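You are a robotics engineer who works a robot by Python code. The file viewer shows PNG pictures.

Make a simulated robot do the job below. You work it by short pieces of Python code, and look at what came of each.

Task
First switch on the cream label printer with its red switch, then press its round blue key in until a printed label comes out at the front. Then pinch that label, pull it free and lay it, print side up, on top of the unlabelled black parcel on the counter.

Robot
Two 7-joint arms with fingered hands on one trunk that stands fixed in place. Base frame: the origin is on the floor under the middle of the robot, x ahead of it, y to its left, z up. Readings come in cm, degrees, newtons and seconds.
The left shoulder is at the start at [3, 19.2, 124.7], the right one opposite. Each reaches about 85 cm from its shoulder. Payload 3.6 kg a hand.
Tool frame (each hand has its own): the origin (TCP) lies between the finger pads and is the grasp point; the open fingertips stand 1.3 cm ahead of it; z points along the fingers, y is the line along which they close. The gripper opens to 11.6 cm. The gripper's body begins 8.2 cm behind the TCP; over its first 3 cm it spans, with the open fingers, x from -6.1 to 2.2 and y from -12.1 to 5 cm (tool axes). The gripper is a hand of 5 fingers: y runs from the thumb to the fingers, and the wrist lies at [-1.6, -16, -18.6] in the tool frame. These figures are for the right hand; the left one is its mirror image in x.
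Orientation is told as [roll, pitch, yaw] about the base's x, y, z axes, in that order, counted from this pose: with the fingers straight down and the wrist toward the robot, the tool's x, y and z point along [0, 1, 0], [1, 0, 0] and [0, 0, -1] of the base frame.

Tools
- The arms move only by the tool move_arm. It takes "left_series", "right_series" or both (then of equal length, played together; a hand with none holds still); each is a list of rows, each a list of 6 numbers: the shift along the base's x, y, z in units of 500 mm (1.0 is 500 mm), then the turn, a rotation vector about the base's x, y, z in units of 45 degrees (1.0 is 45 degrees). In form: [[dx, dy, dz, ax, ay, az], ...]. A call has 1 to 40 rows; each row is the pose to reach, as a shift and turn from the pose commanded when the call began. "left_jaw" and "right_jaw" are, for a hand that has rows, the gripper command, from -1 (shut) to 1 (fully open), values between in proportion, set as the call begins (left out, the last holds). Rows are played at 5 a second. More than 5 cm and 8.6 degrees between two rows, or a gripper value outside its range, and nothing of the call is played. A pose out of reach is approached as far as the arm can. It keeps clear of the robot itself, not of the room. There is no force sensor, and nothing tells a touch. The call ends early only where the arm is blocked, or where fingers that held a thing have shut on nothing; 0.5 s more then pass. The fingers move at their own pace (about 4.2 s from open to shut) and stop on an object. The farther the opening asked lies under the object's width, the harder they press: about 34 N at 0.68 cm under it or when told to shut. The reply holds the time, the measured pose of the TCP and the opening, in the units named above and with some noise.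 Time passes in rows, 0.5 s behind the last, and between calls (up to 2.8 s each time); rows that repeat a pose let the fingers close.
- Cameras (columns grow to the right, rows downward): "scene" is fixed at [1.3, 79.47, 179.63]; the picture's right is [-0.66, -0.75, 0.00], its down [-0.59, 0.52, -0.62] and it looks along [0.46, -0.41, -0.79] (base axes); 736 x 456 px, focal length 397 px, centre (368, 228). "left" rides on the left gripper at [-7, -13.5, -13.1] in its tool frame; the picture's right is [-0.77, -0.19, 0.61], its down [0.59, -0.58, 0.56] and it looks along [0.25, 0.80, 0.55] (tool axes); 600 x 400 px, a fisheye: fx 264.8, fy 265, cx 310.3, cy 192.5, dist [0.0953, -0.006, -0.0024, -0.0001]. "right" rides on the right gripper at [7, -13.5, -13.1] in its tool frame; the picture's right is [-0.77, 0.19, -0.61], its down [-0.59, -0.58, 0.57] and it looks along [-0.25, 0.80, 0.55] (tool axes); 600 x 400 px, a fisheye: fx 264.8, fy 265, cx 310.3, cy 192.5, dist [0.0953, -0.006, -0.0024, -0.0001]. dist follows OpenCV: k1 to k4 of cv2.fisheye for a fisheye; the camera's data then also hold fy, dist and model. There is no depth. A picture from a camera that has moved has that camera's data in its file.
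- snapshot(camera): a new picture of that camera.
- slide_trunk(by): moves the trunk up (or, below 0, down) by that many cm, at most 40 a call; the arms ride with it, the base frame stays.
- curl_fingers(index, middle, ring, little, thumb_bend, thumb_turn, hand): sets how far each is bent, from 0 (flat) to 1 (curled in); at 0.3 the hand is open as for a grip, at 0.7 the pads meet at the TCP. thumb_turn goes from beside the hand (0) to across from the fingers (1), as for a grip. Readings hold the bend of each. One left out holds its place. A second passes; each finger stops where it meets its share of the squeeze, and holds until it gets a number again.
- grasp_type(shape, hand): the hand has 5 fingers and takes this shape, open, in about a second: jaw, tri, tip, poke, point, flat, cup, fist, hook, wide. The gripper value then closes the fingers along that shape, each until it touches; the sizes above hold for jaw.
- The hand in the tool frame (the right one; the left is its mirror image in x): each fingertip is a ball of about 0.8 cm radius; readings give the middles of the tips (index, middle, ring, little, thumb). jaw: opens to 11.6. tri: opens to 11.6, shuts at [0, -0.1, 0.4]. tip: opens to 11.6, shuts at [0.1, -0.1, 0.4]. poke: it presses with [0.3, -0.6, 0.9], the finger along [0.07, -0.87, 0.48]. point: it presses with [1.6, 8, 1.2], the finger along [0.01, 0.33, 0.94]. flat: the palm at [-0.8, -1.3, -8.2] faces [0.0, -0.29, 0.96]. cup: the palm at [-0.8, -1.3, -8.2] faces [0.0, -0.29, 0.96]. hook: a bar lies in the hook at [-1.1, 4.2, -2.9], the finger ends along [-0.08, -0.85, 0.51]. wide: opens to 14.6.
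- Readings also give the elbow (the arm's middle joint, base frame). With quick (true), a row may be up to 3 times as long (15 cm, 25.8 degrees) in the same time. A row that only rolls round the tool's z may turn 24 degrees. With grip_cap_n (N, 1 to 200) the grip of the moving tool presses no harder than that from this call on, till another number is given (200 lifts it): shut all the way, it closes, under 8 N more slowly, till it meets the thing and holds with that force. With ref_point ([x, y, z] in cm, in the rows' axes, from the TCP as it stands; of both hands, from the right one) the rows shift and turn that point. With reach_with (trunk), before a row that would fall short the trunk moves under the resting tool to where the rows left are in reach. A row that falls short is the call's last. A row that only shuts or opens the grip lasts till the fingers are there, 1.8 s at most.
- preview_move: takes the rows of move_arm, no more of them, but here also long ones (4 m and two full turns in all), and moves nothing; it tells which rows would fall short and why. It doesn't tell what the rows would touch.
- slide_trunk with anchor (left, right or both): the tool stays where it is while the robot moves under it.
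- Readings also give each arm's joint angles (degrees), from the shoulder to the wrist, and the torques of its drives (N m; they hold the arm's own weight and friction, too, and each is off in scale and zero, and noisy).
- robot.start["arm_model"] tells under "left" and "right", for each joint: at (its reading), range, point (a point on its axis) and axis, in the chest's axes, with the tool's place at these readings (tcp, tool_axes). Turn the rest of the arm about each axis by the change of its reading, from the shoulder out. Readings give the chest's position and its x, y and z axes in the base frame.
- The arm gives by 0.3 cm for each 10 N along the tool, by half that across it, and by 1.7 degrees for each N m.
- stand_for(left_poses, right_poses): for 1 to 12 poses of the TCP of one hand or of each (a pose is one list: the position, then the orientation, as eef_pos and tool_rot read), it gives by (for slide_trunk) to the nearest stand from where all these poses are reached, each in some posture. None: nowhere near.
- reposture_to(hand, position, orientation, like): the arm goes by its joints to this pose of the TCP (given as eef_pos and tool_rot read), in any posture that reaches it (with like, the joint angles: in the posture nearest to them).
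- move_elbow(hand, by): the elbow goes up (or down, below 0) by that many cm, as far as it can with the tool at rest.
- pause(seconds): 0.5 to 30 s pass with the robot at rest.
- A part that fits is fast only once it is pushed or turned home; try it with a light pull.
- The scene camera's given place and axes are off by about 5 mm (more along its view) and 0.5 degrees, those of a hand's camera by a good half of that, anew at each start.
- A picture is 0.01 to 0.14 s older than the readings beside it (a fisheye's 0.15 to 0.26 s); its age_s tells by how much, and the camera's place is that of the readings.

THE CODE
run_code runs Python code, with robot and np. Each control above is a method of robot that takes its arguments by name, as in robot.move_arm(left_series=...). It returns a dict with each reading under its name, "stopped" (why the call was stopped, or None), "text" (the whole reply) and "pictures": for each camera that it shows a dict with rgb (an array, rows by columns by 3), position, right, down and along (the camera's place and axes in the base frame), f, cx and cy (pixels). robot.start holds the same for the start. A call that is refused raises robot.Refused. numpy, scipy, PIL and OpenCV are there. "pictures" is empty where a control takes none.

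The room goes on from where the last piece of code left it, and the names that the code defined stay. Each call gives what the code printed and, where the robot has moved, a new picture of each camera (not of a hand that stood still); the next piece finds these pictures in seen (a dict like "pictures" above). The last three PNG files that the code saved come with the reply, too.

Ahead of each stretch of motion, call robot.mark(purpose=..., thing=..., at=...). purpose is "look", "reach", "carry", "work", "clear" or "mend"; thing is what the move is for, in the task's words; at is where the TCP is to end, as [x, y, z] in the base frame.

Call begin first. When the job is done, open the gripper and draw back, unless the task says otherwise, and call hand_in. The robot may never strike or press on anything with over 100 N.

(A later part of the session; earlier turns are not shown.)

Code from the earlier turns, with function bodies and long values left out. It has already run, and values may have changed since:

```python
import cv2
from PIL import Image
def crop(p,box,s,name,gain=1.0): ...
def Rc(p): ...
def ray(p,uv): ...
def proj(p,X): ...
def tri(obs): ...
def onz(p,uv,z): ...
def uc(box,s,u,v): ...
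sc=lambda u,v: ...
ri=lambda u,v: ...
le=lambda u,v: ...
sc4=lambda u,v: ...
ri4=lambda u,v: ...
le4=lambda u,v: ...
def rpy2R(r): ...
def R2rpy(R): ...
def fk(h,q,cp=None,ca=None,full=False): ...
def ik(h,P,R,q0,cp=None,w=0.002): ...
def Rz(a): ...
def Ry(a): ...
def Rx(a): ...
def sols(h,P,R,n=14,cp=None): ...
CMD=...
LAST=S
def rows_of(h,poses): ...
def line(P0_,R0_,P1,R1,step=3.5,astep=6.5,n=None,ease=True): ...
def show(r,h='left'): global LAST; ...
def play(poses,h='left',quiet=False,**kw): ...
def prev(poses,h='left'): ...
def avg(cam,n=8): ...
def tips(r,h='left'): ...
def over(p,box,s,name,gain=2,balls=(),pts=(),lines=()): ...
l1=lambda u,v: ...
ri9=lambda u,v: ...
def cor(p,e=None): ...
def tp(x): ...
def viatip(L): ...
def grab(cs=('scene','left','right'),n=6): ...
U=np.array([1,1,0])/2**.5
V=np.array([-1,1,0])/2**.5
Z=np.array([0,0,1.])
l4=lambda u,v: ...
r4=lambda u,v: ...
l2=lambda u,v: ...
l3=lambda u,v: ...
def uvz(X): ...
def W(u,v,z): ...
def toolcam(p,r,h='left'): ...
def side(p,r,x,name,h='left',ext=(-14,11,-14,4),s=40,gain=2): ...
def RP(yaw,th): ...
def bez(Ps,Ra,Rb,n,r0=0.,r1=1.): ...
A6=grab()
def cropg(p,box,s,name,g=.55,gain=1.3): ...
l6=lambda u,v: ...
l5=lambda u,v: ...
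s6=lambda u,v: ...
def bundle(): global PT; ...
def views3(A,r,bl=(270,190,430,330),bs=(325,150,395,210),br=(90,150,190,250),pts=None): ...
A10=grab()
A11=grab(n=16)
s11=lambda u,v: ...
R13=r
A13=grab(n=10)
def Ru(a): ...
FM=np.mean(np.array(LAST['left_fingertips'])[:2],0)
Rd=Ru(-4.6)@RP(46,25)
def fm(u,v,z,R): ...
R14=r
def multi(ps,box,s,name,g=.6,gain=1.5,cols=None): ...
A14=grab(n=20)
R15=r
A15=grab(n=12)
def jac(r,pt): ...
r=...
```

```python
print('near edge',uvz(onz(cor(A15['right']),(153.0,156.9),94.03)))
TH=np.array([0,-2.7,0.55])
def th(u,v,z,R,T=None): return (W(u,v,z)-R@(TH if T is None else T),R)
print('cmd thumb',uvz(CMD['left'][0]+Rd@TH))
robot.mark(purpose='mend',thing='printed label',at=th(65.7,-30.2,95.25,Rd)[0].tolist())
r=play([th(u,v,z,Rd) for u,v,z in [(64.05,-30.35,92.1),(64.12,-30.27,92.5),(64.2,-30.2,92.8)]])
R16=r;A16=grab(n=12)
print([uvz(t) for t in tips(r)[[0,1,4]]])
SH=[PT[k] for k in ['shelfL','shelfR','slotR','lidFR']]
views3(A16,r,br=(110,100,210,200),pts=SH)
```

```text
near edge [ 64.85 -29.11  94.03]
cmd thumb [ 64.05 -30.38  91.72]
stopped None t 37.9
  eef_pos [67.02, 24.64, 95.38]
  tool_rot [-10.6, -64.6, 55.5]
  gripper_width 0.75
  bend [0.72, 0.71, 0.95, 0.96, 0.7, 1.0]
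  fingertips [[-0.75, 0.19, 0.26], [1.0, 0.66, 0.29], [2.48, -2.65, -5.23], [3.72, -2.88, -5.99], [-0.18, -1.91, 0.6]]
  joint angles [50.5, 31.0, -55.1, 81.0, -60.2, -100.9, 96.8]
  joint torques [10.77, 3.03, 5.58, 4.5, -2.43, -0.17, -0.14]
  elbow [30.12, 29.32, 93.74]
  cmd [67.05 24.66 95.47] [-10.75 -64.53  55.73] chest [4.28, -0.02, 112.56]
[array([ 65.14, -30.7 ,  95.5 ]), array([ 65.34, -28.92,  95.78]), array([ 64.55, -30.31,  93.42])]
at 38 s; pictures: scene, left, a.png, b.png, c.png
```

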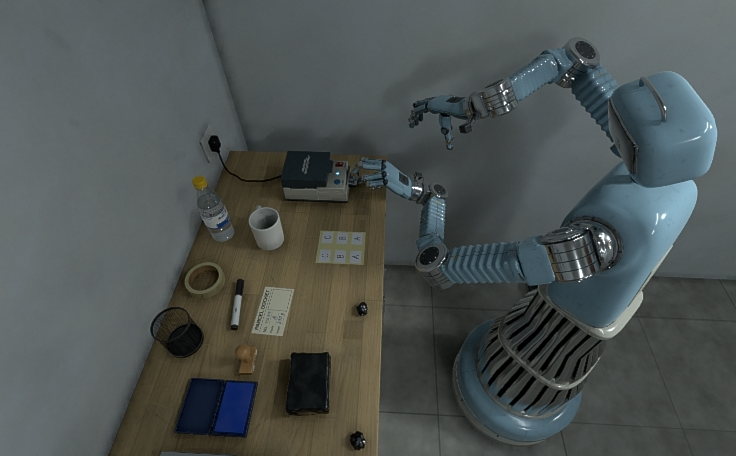

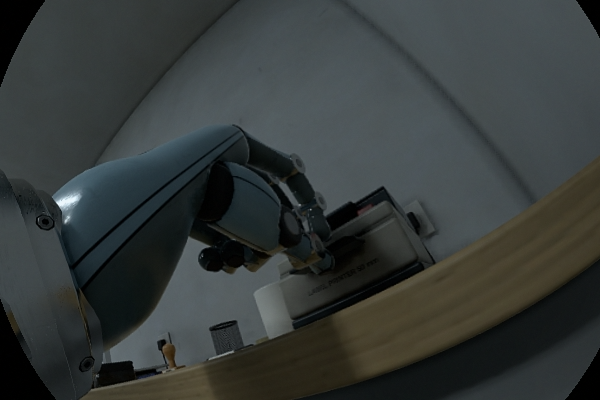

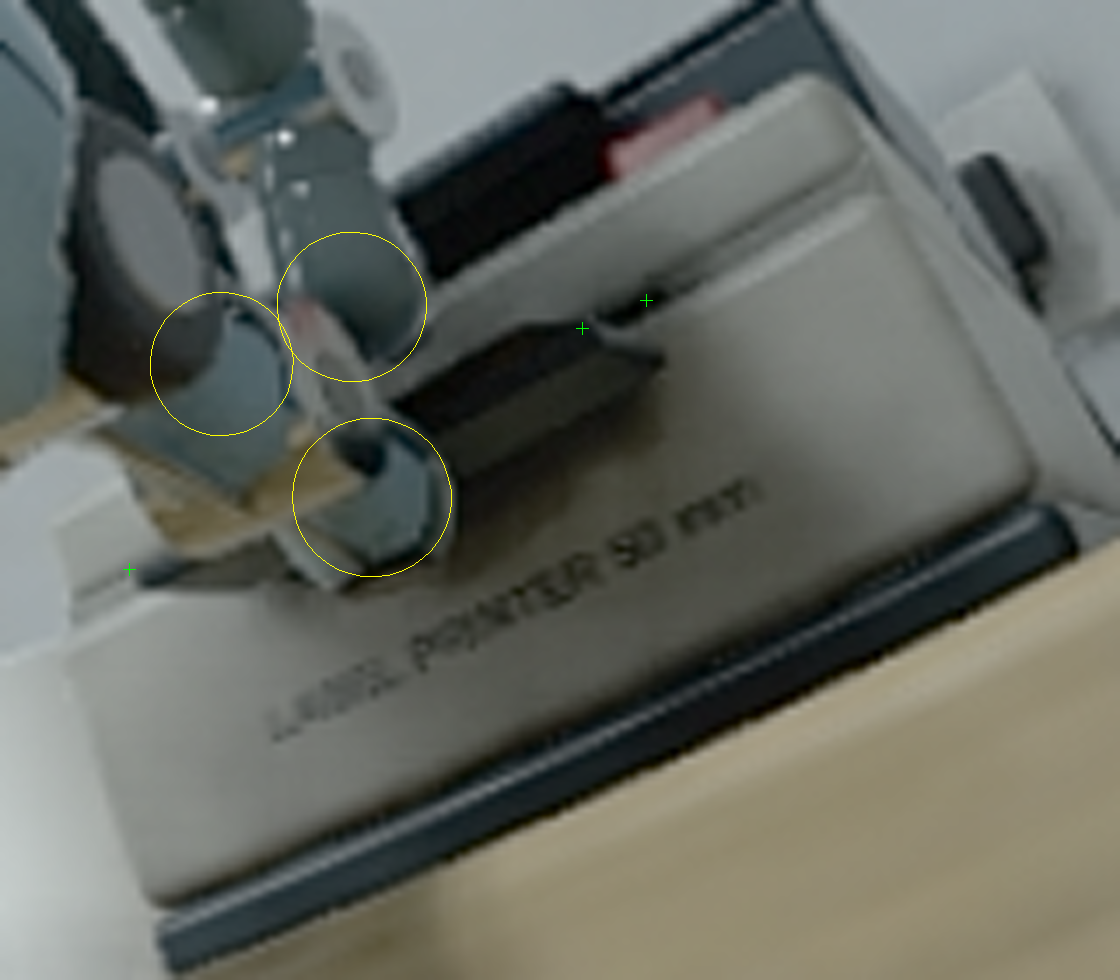

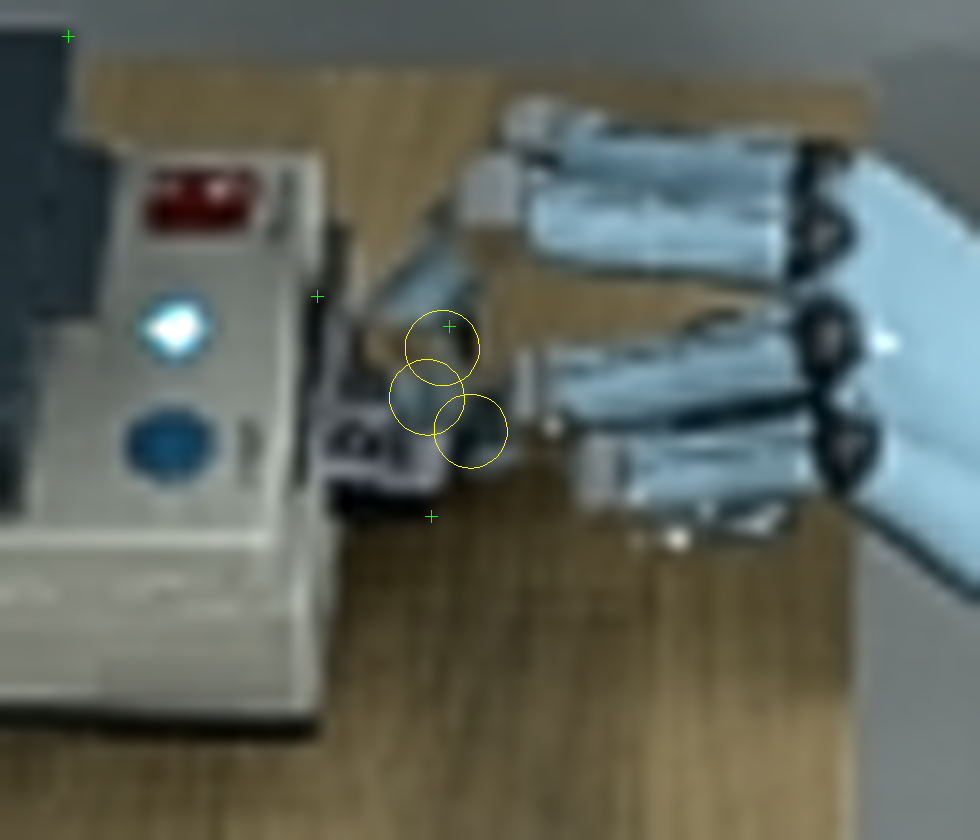

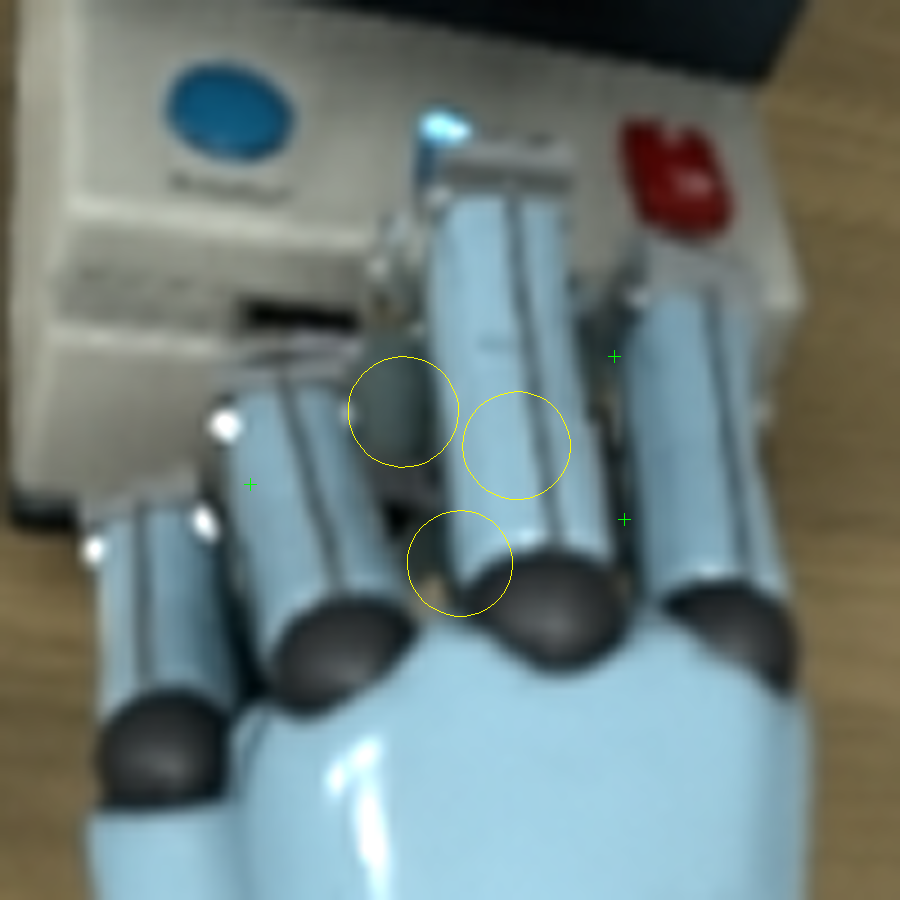

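```python
r=robot.curl_fingers(index=0.665,middle=0.675,hand='left');show(r)
R17=r;A17=grab(n=12)
print([uvz(t) for t in tips(r)[[0,1,4]]])
multi([A13['scene'],A17['scene']],(340,165,372,195),18,'a.png',cols=2)
multi([A16['left'],A17['left']],(270,195,380,290),7,'b.png',g=.5,gain=2.5)
```

```text
stopped None t 39.2
  eef_pos [67.02, 24.63, 95.4]
  tool_rot [-10.8, -64.6, 55.7]
  gripper_width 1.77
  bend [0.67, 0.67, 0.95, 0.96, 0.7, 1.0]
  fingertips [[-0.76, 1.34, 0.48], [1.03, 1.12, 0.45], [2.48, -2.65, -5.23], [3.72, -2.88, -5.99], [-0.18, -1.91, 0.6]]
  joint angles [50.5, 30.9, -55.0, 81.0, -60.3, -100.9, 96.8]
  joint torques [10.57, 3.22, 5.47, 4.75, -2.37, -0.08, -0.07]
  elbow [30.12, 29.32, 93.74]
  cmd [67.05 24.66 95.47] [-10.75 -64.53  55.73] chest [4.28, -0.01, 112.56]
[array([ 65.82, -30.63,  96.47]), array([ 65.67, -28.87,  96.14]), array([ 64.55, -30.32,  93.44])]
at 39 s; pictures: scene, left, a.png, b.png
```

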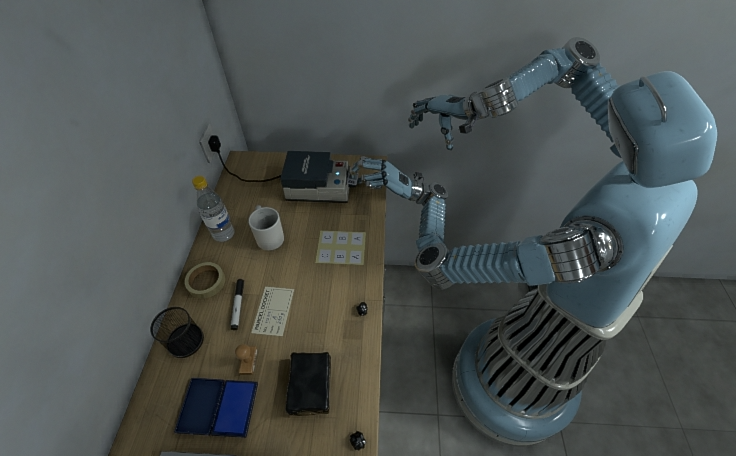

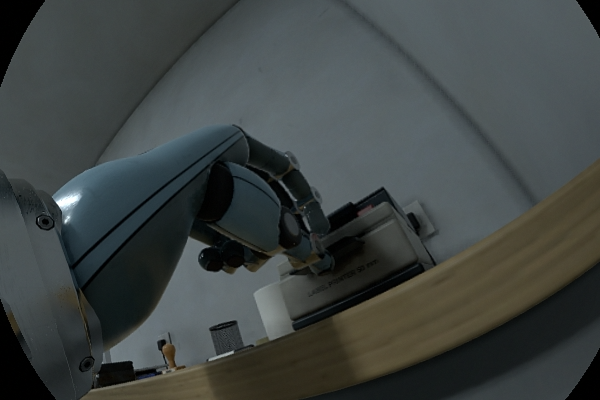

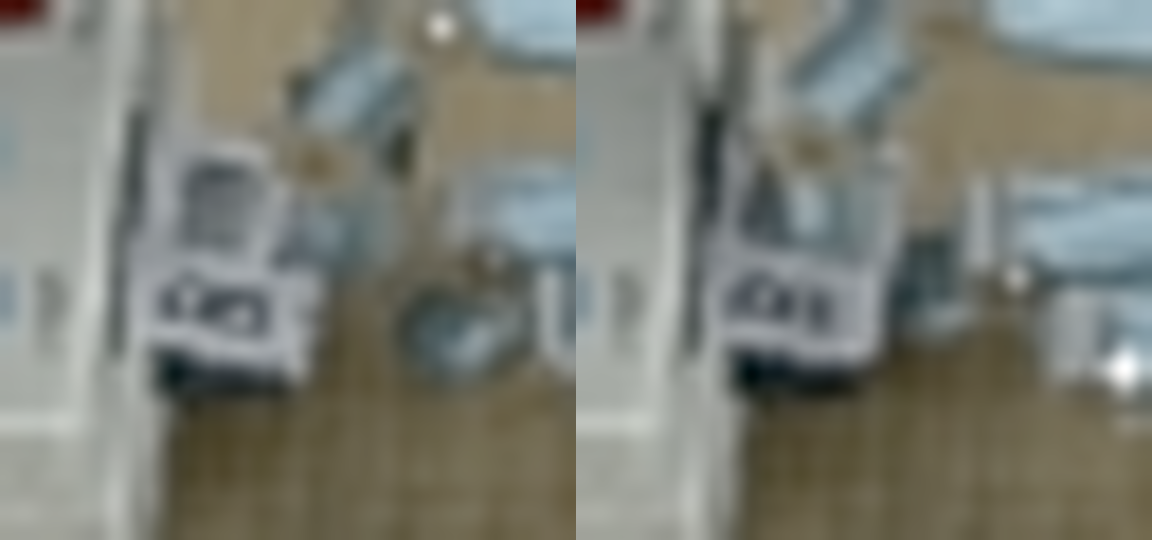

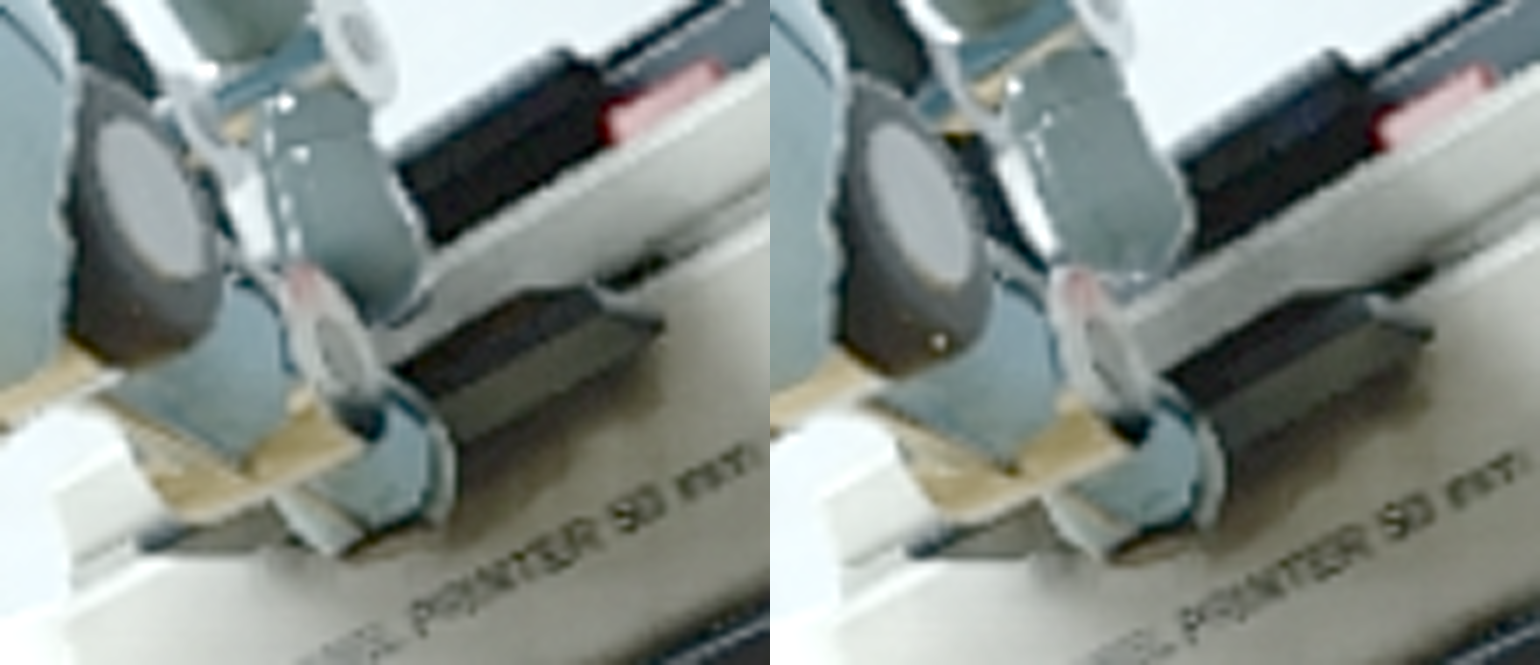

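```python
TH=np.array(LAST['left_fingertips'][4]);print(uvz(CMD['left'][0]+Rd@TH))
r=play([th(u+.03,-30.3,z+.06,Rd) for u,z in [(64.46,93.62),(64.39,93.85),(64.37,94.1),(64.39,94.35),(64.46,94.6),(64.56,94.8)]])
R18=r;A18=grab(n=12)
print([uvz(t) for t in tips(r)[[0,1,4]]])
multi([A17['scene'],A18['scene']],(340,162,375,195),18,'a.png',cols=2)
multi([A18['left']],(270,195,400,305),9,'b.png',g=.5,gain=2.2)
multi([A18['right']],(115,110,205,175),10,'c.png')
```

```text
[ 64.58 -30.32  93.51]
stopped None t 40.9
  eef_pos [67.01, 24.71, 96.9]
  tool_rot [-10.8, -64.6, 55.7]
  gripper_width 1.57
  bend [0.66, 0.67, 0.95, 0.96, 0.7, 1.0]
  fingertips [[-0.76, 1.34, 0.48], [1.03, 1.12, 0.45], [2.48, -2.65, -5.23], [3.72, -2.88, -5.99], [-0.2, -1.71, 0.53]]
  joint angles [49.5, 30.7, -51.7, 83.1, -62.1, -99.1, 93.8]
  joint torques [9.76, 2.93, 5.29, 5.35, -2.21, 0.0, -0.09]
  elbow [29.78, 29.61, 93.24]
  cmd [67.04 24.67 96.82] [-10.75 -64.53  55.73] chest [4.28, -0.01, 112.56]
[array([ 65.87, -30.57,  97.97]), array([ 65.72, -28.8 ,  97.64]), array([ 64.62, -30.26,  95.15])]
at 41 s; pictures: scene, left, a.png, b.png, c.png
```

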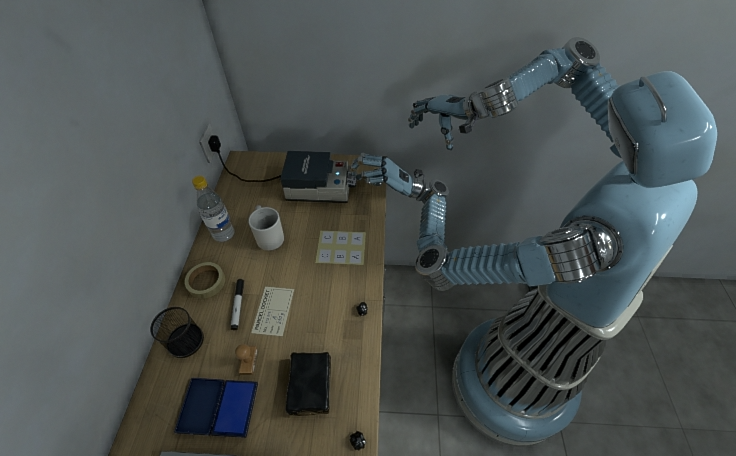

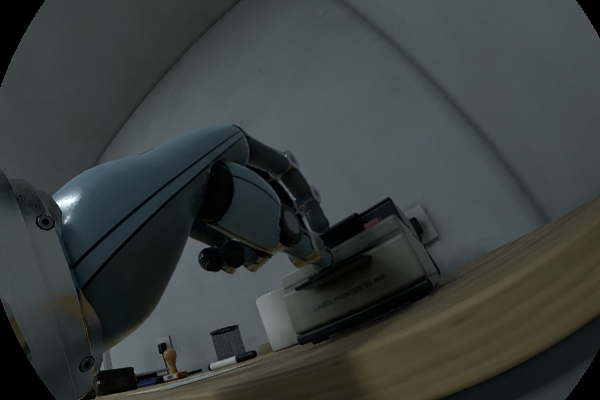

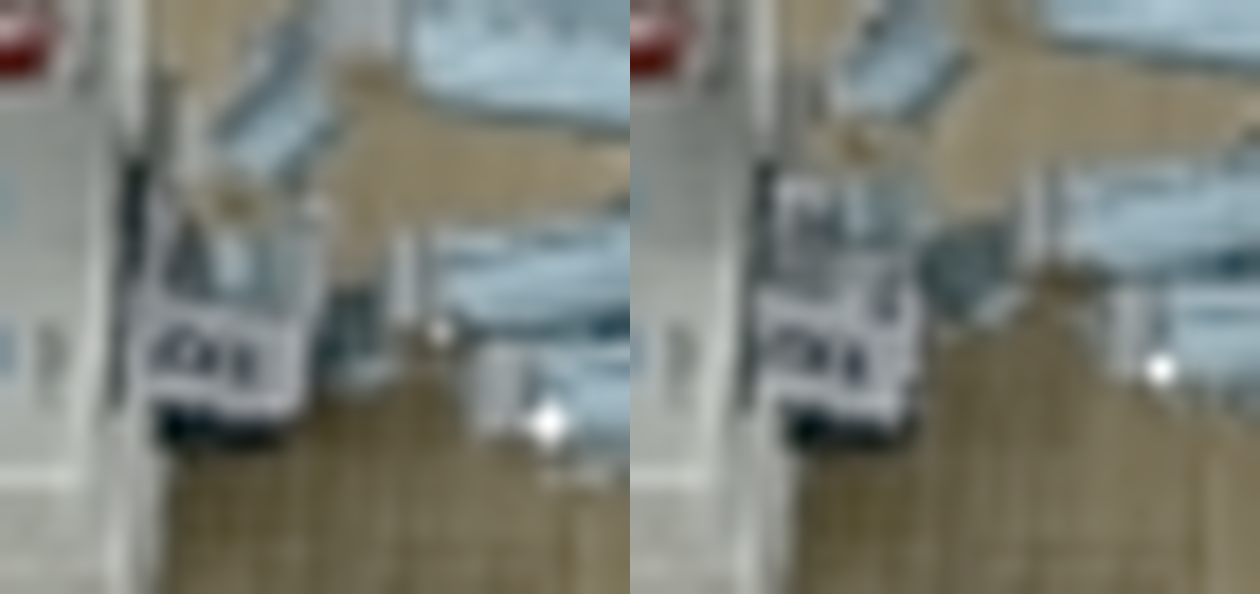

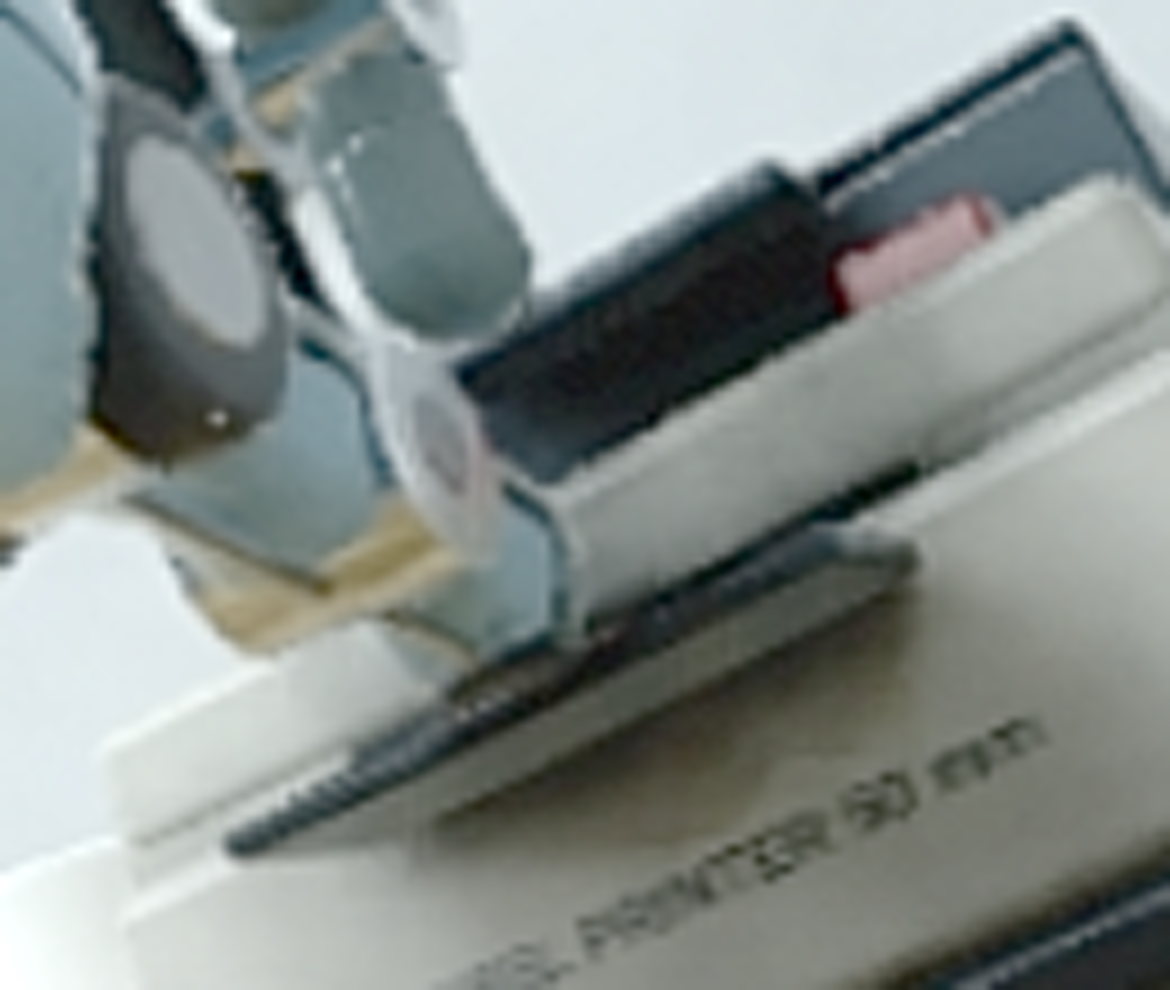

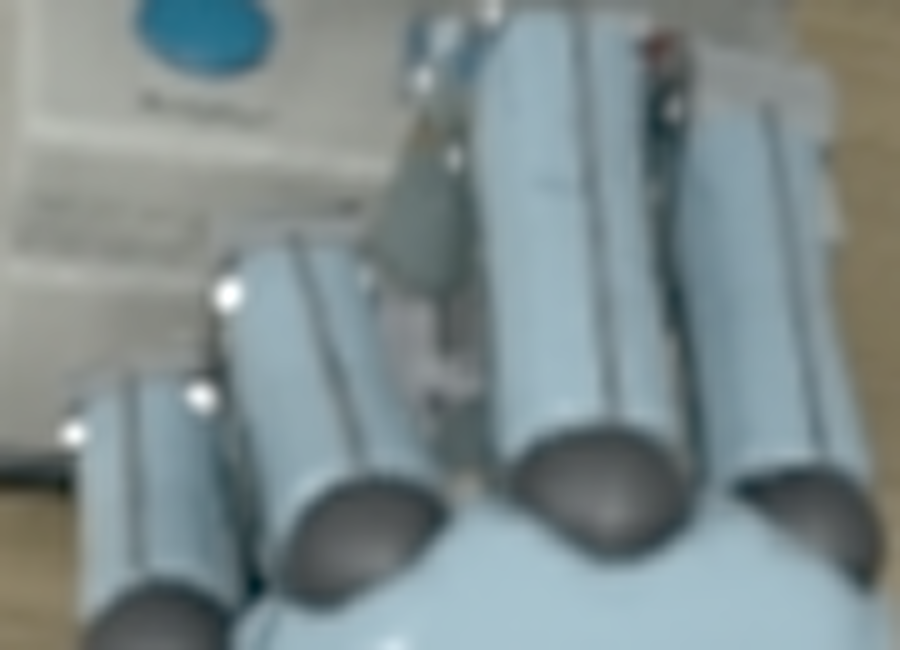

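```python
A18=grab(n=24)
def gam(p,g=.55,gain=1.8):
    q=cor(p);q['rgb']=255*np.clip(gain*q['rgb']/255.,0,1)**g;return q
def rect(u0,z0,u1,z1,v0=-27.65,v1=-32.7): return [W(u0,v0,z0),W(u1,v0,z1),W(u1,v1,z1),W(u0,v1,z0),W(u0,v0,z0)]
over(gam(A18['left']),(285,230,385,300),12,'a.png',gain=1,pts=SH+[PT['slotL']]+rect(65.17,94.6,68.3,94.65))
over(gam(A18['scene'],.8,1.5),(340,165,372,195),30,'b.png',gain=1,pts=SH+[PT['slotL']],lines=[rect(65.15,94.12,68.25,94.75)])
multi([A18['right']],(135,125,185,165),20,'c.png',gain=2.5)
```

```text
at 41 s; pictures: a.png, b.png, c.png
```

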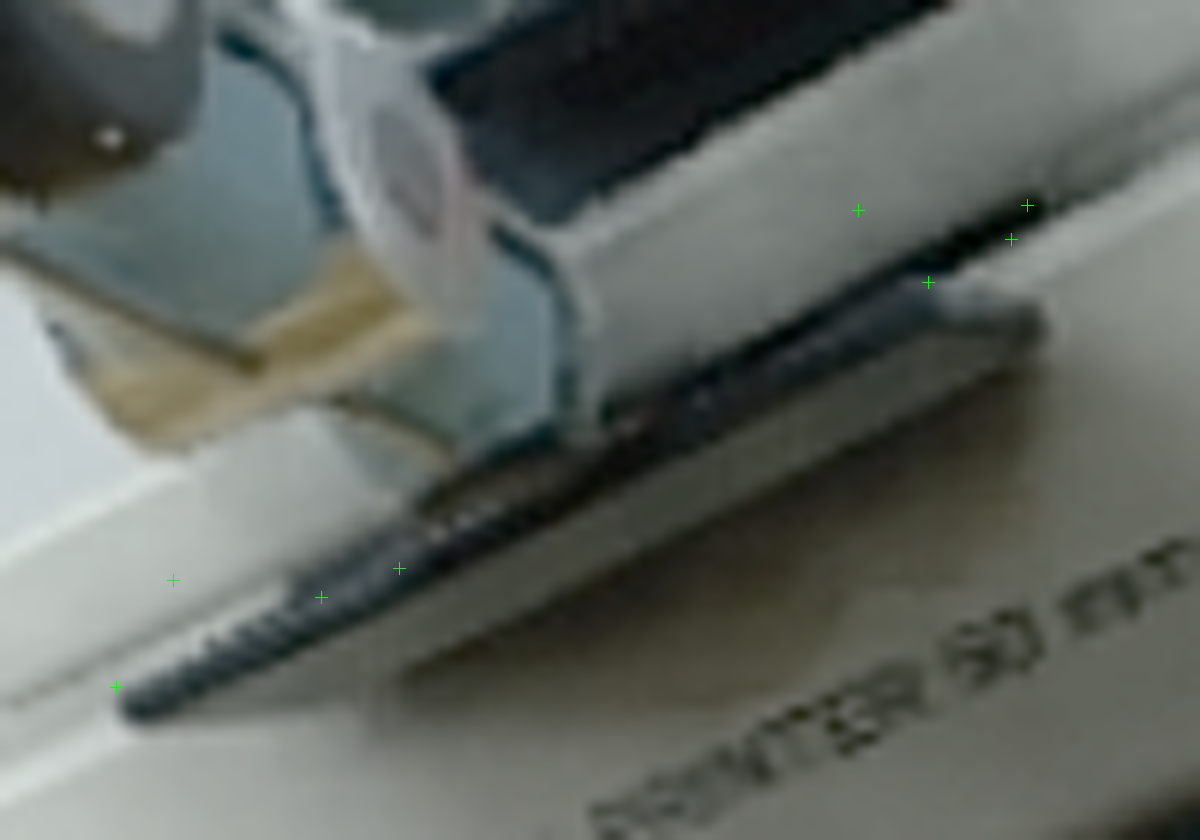

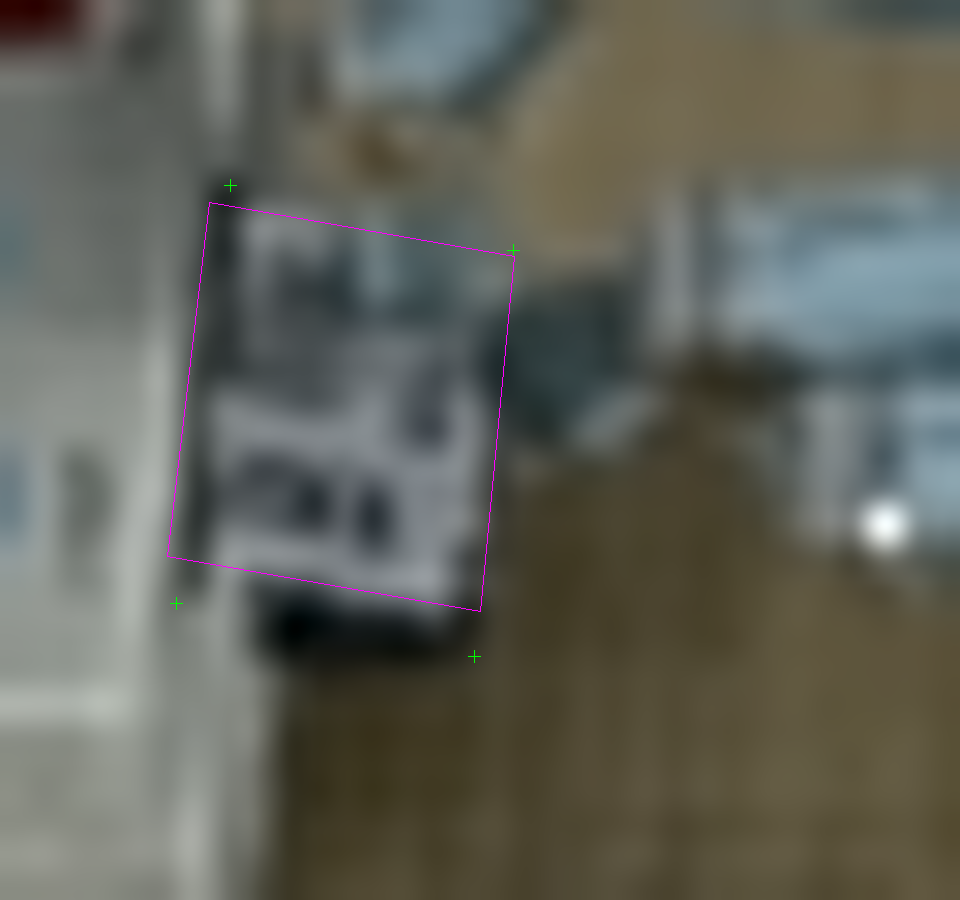

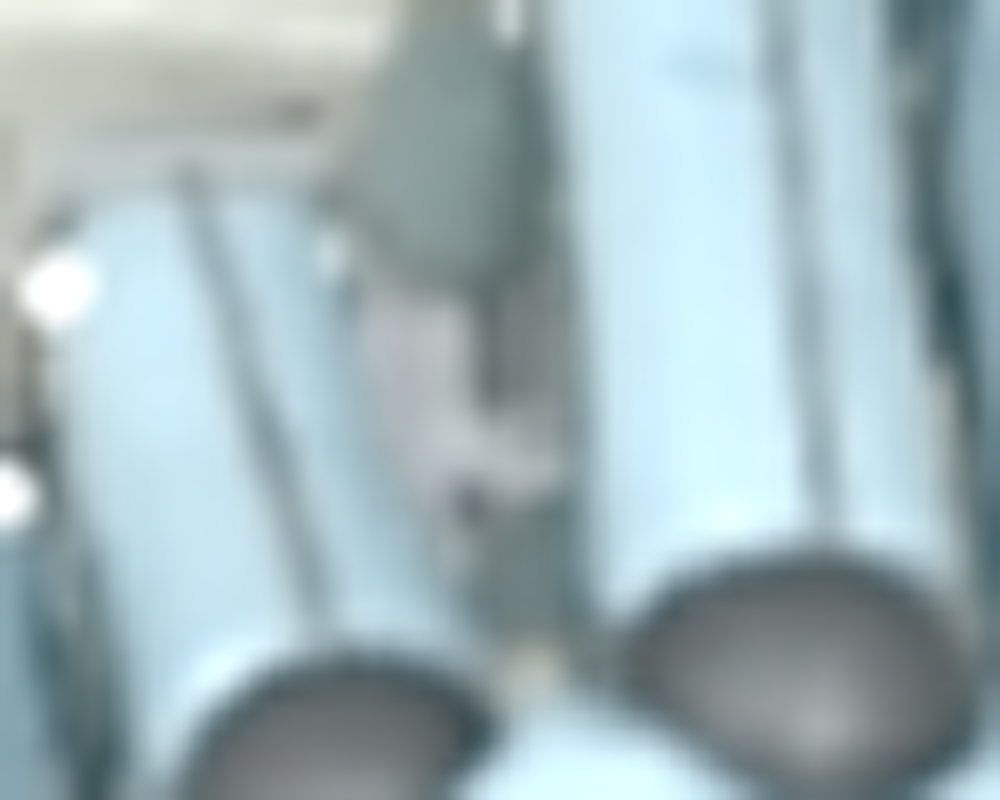

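```python
IX=np.array(LAST['left_fingertips'][0]);TH=np.array(LAST['left_fingertips'][4])
Rs=RP(45,35)
def ix(u,v,z,R=None): 
    R=Rs if R is None else R
    return (W(u,v,z)-R@IX,R)
Pc=CMD['left'][0].copy();Pe=ix(65.8,-26.5,96.8)[0]
path=bez([Pc,Pc-U*1.0,Pe-U*.6,Pe],Rd,Rs,8)
for p,R in path: print(uvz(p+R@TH),uvz(p+R@IX))
robot.mark(purpose='mend',thing='printed label',at=ix(66.55,-30.1,95.15)[0].tolist())
r=play(path,quiet=True)
r=robot.curl_fingers(middle=0.63,thumb_bend=0.57,hand='left');show(r)
r=play([ix(*a) for a in [(65.95,-26.5,96.6),(66.2,-26.5,96.15),(66.42,-26.5,95.7),(66.52,-26.5,95.35),(66.55,-26.5,95.17)]])
R19=r;A19=grab(n=12)
print([uvz(t) for t in tips(r)[[0,1,4]]])
views3(A19,r,br=(100,100,200,200),pts=SH)
```

```text
[ 64.48 -30.27  95.07] [ 65.75 -30.6   97.88]
[ 64.18 -30.    95.02] [ 65.51 -30.36  97.8 ]
[ 63.9  -29.26  94.88] [ 65.3  -29.65  97.62]
[ 63.75 -28.12  94.66] [ 65.24 -28.56  97.35]
[ 63.77 -26.99  94.45] [ 65.34 -27.47  97.08]
[ 63.89 -26.24  94.32] [ 65.53 -26.76  96.9 ]
[ 64.03 -25.97  94.27] [ 65.72 -26.52  96.82]
[ 64.09 -25.94  94.27] [ 65.8 -26.5  96.8]
stopped None t 44.3
  eef_pos [63.88, 27.45, 95.87]
  tool_rot [0.3, -55.1, 44.6]
  gripper_width 0.92
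  bend [0.66, 0.63, 0.95, 0.96, 0.7, 1.0]
  fingertips [[-0.76, 1.34, 0.48], [0.95, 1.75, 0.5], [2.48, -2.65, -5.23], [3.72, -2.88, -5.99], [-0.35, -1.13, 0.43]]
  joint angles [43.5, 38.0, -46.8, 100.1, -52.7, -98.6, 82.8]
  joint torques [9.38, 3.41, 5.54, 5.46, -2.38, 0.22, -0.11]
  elbow [27.19, 33.44, 93.09]
  cmd [63.91 27.51 95.98] [ -0. -55.  45.] chest [4.28, -0.0, 112.56]
stopped None t 45.7
  eef_pos [64.49, 28.13, 94.26]
  tool_rot [0.3, -55.1, 44.6]
  gripper_width 0.89
  bend [0.66, 0.63, 0.95, 0.96, 0.69, 1.0]
  fingertips [[-0.76, 1.34, 0.48], [0.95, 1.75, 0.5], [2.48, -2.65, -5.23], [3.72, -2.88, -5.99], [-0.19, -1.01, 0.47]]
  joint angles [43.3, 38.0, -48.1, 97.1, -52.6, -97.8, 86.2]
  joint torques [9.15, 3.53, 5.54, 5.5, -2.36, 0.11, -0.09]
  elbow [27.33, 33.68, 93.17]
  cmd [64.44 28.04 94.35] [  0. -55.  45.] chest [4.29, -0.0, 112.51]
[array([ 66.65, -26.48,  95.08]), array([ 66.91, -24.77,  95.41]), array([ 65.3 , -25.9 ,  93.16])]
at 46 s; pictures: scene, left, a.png, b.png, c.png
```

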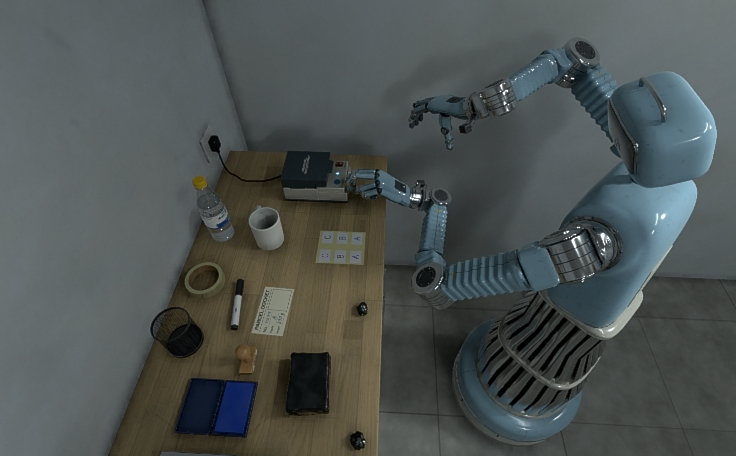

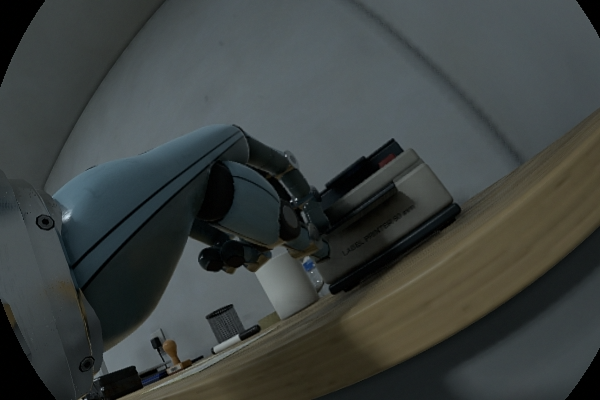

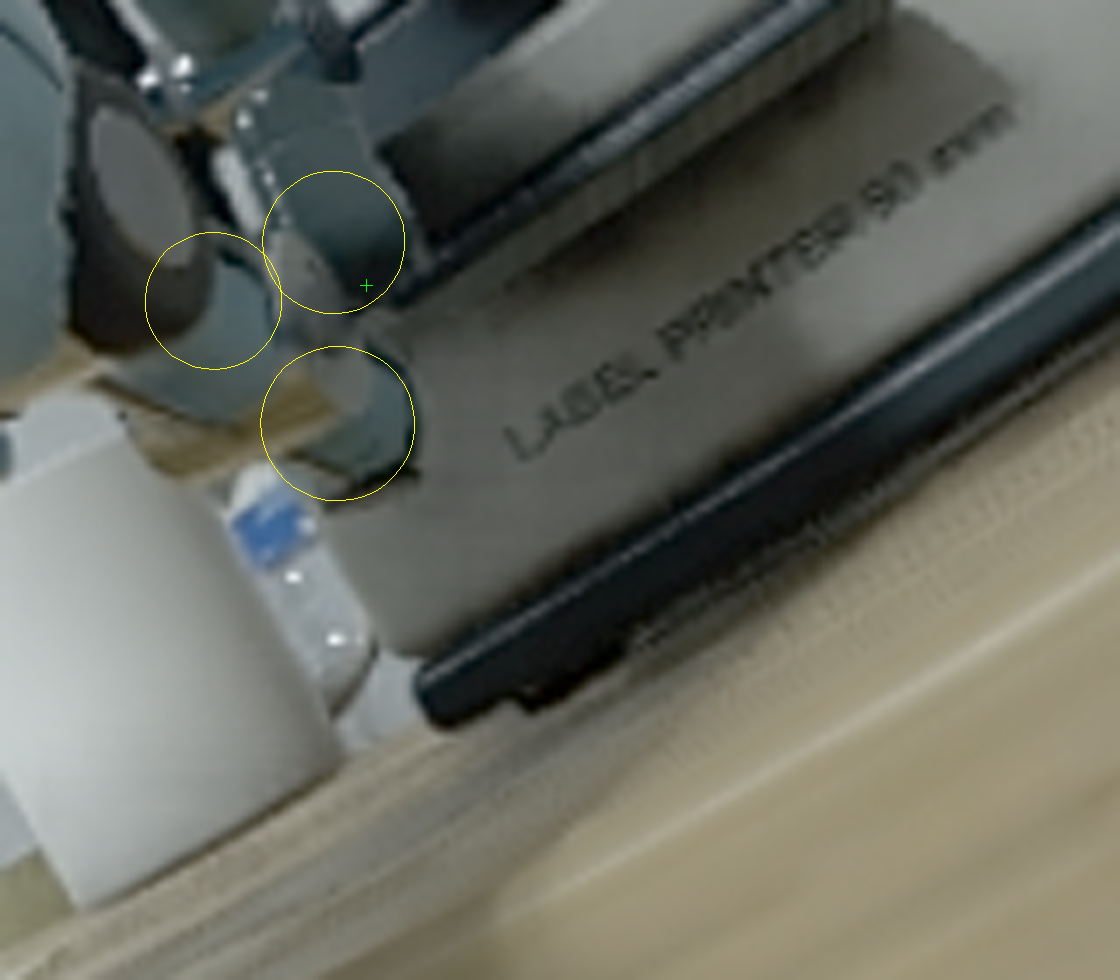

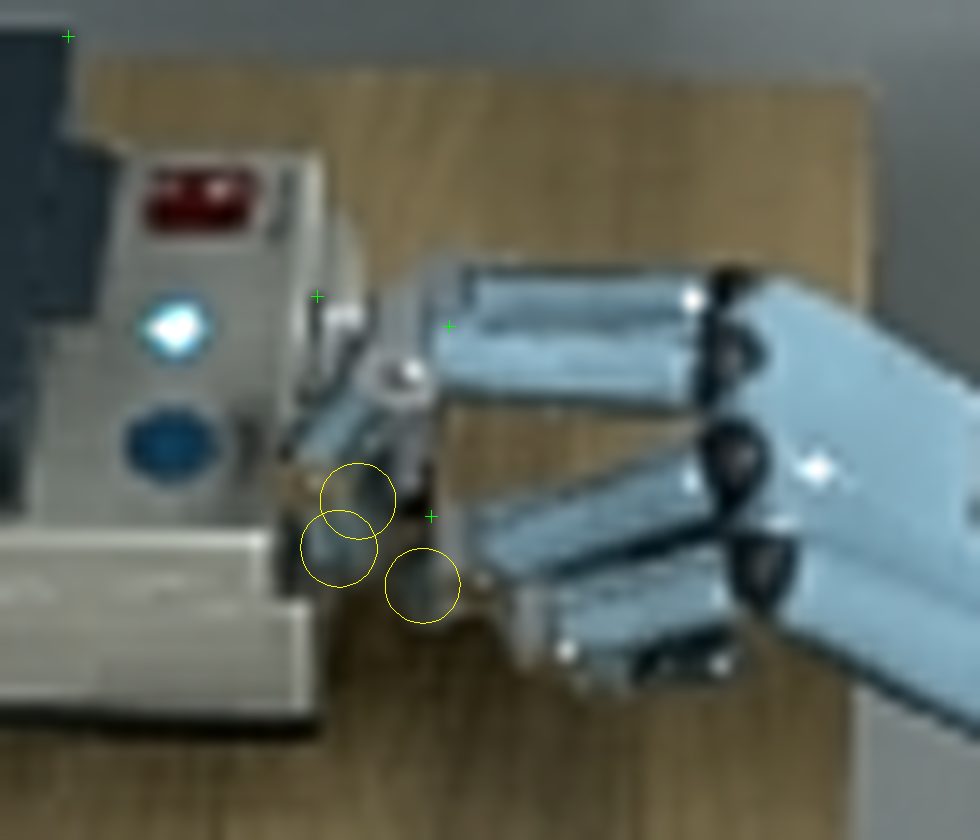

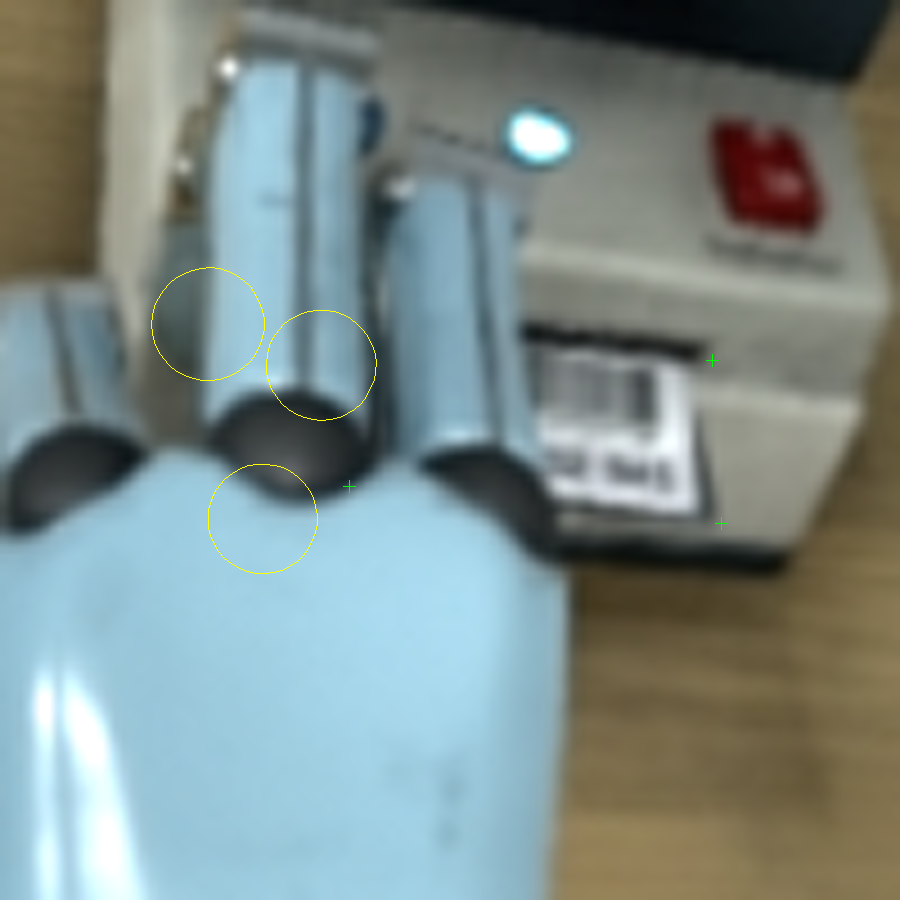

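```python
r=robot.curl_fingers(thumb_bend=0.55,hand='left');show(r);print(r['text'][:600])
print([uvz(t) for t in tips(r)[[0,1,4]]])
R20=r;A20=grab(n=12)
over(gam(A20['left'],.5,2.5),(290,165,420,275),9,'a.png',gain=1,pts=SH+[PT['slotL']],balls=tips(r)[[0,4]])
multi([A20['right']],(145,125,195,165),20,'c.png',gain=1.5)
```

```text
stopped None t 46.7
  eef_pos [64.5, 28.12, 94.28]
  tool_rot [0.3, -55.1, 44.6]
  gripper_width 0.99
  bend [0.66, 0.63, 0.95, 0.96, 0.7, 1.0]
  fingertips [[-0.76, 1.34, 0.48], [0.95, 1.75, 0.5], [2.48, -2.65, -5.23], [3.72, -2.88, -5.99], [-0.21, -1.06, 0.43]]
  joint angles [43.3, 38.0, -48.1, 97.1, -52.5, -97.8, 86.1]
  joint torques [9.18, 3.59, 5.59, 5.27, -2.41, 0.07, -0.09]
  elbow [27.14, 33.77, 92.9]
  cmd [64.44 28.04 94.35] [  0. -55.  45.] chest [4.29, -0.0, 112.51]
clock: 46.7
left_eef_pos: [64.5, 28.12, 94.28]
left_tool_rot: [0.3, -55.1, 44.6]
left_gripper_width: 0.99
left_shape: fingers
left_bend: [0.66, 0.63, 0.95, 0.96, 0.7, 1.0]
left_fingertips: [[-0.76, 1.34, 0.48], [0.95, 1.75, 0.5], [2.48, -2.65, -5.23], [3.72, -2.88, -5.99], [-0.21, -1.06, 0.43]]
left_joint angles: [43.3, 38.0, -48.1, 97.1, -52.5, -97.8, 86.1]
left_joint torques: [9.18, 3.59, 5.59, 5.27, -2.41, 0.07, -0.09]
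left_elbow: [27.14, 33.77, 92.9]
right_eef_pos: [55.44, 7.33, 108.85]
right_tool_rot: [0.0, 0.0, 0.1]
right_gripper_width: 11.59
right_shape: jaw
right_bend: [0.3, 0.3, 0.3, 
[array([ 66.65, -26.49,  95.1 ]), array([ 66.91, -24.78,  95.43]), array([ 65.24, -25.93,  93.16])]
at 47 s; pictures: scene, a.png, c.png
```

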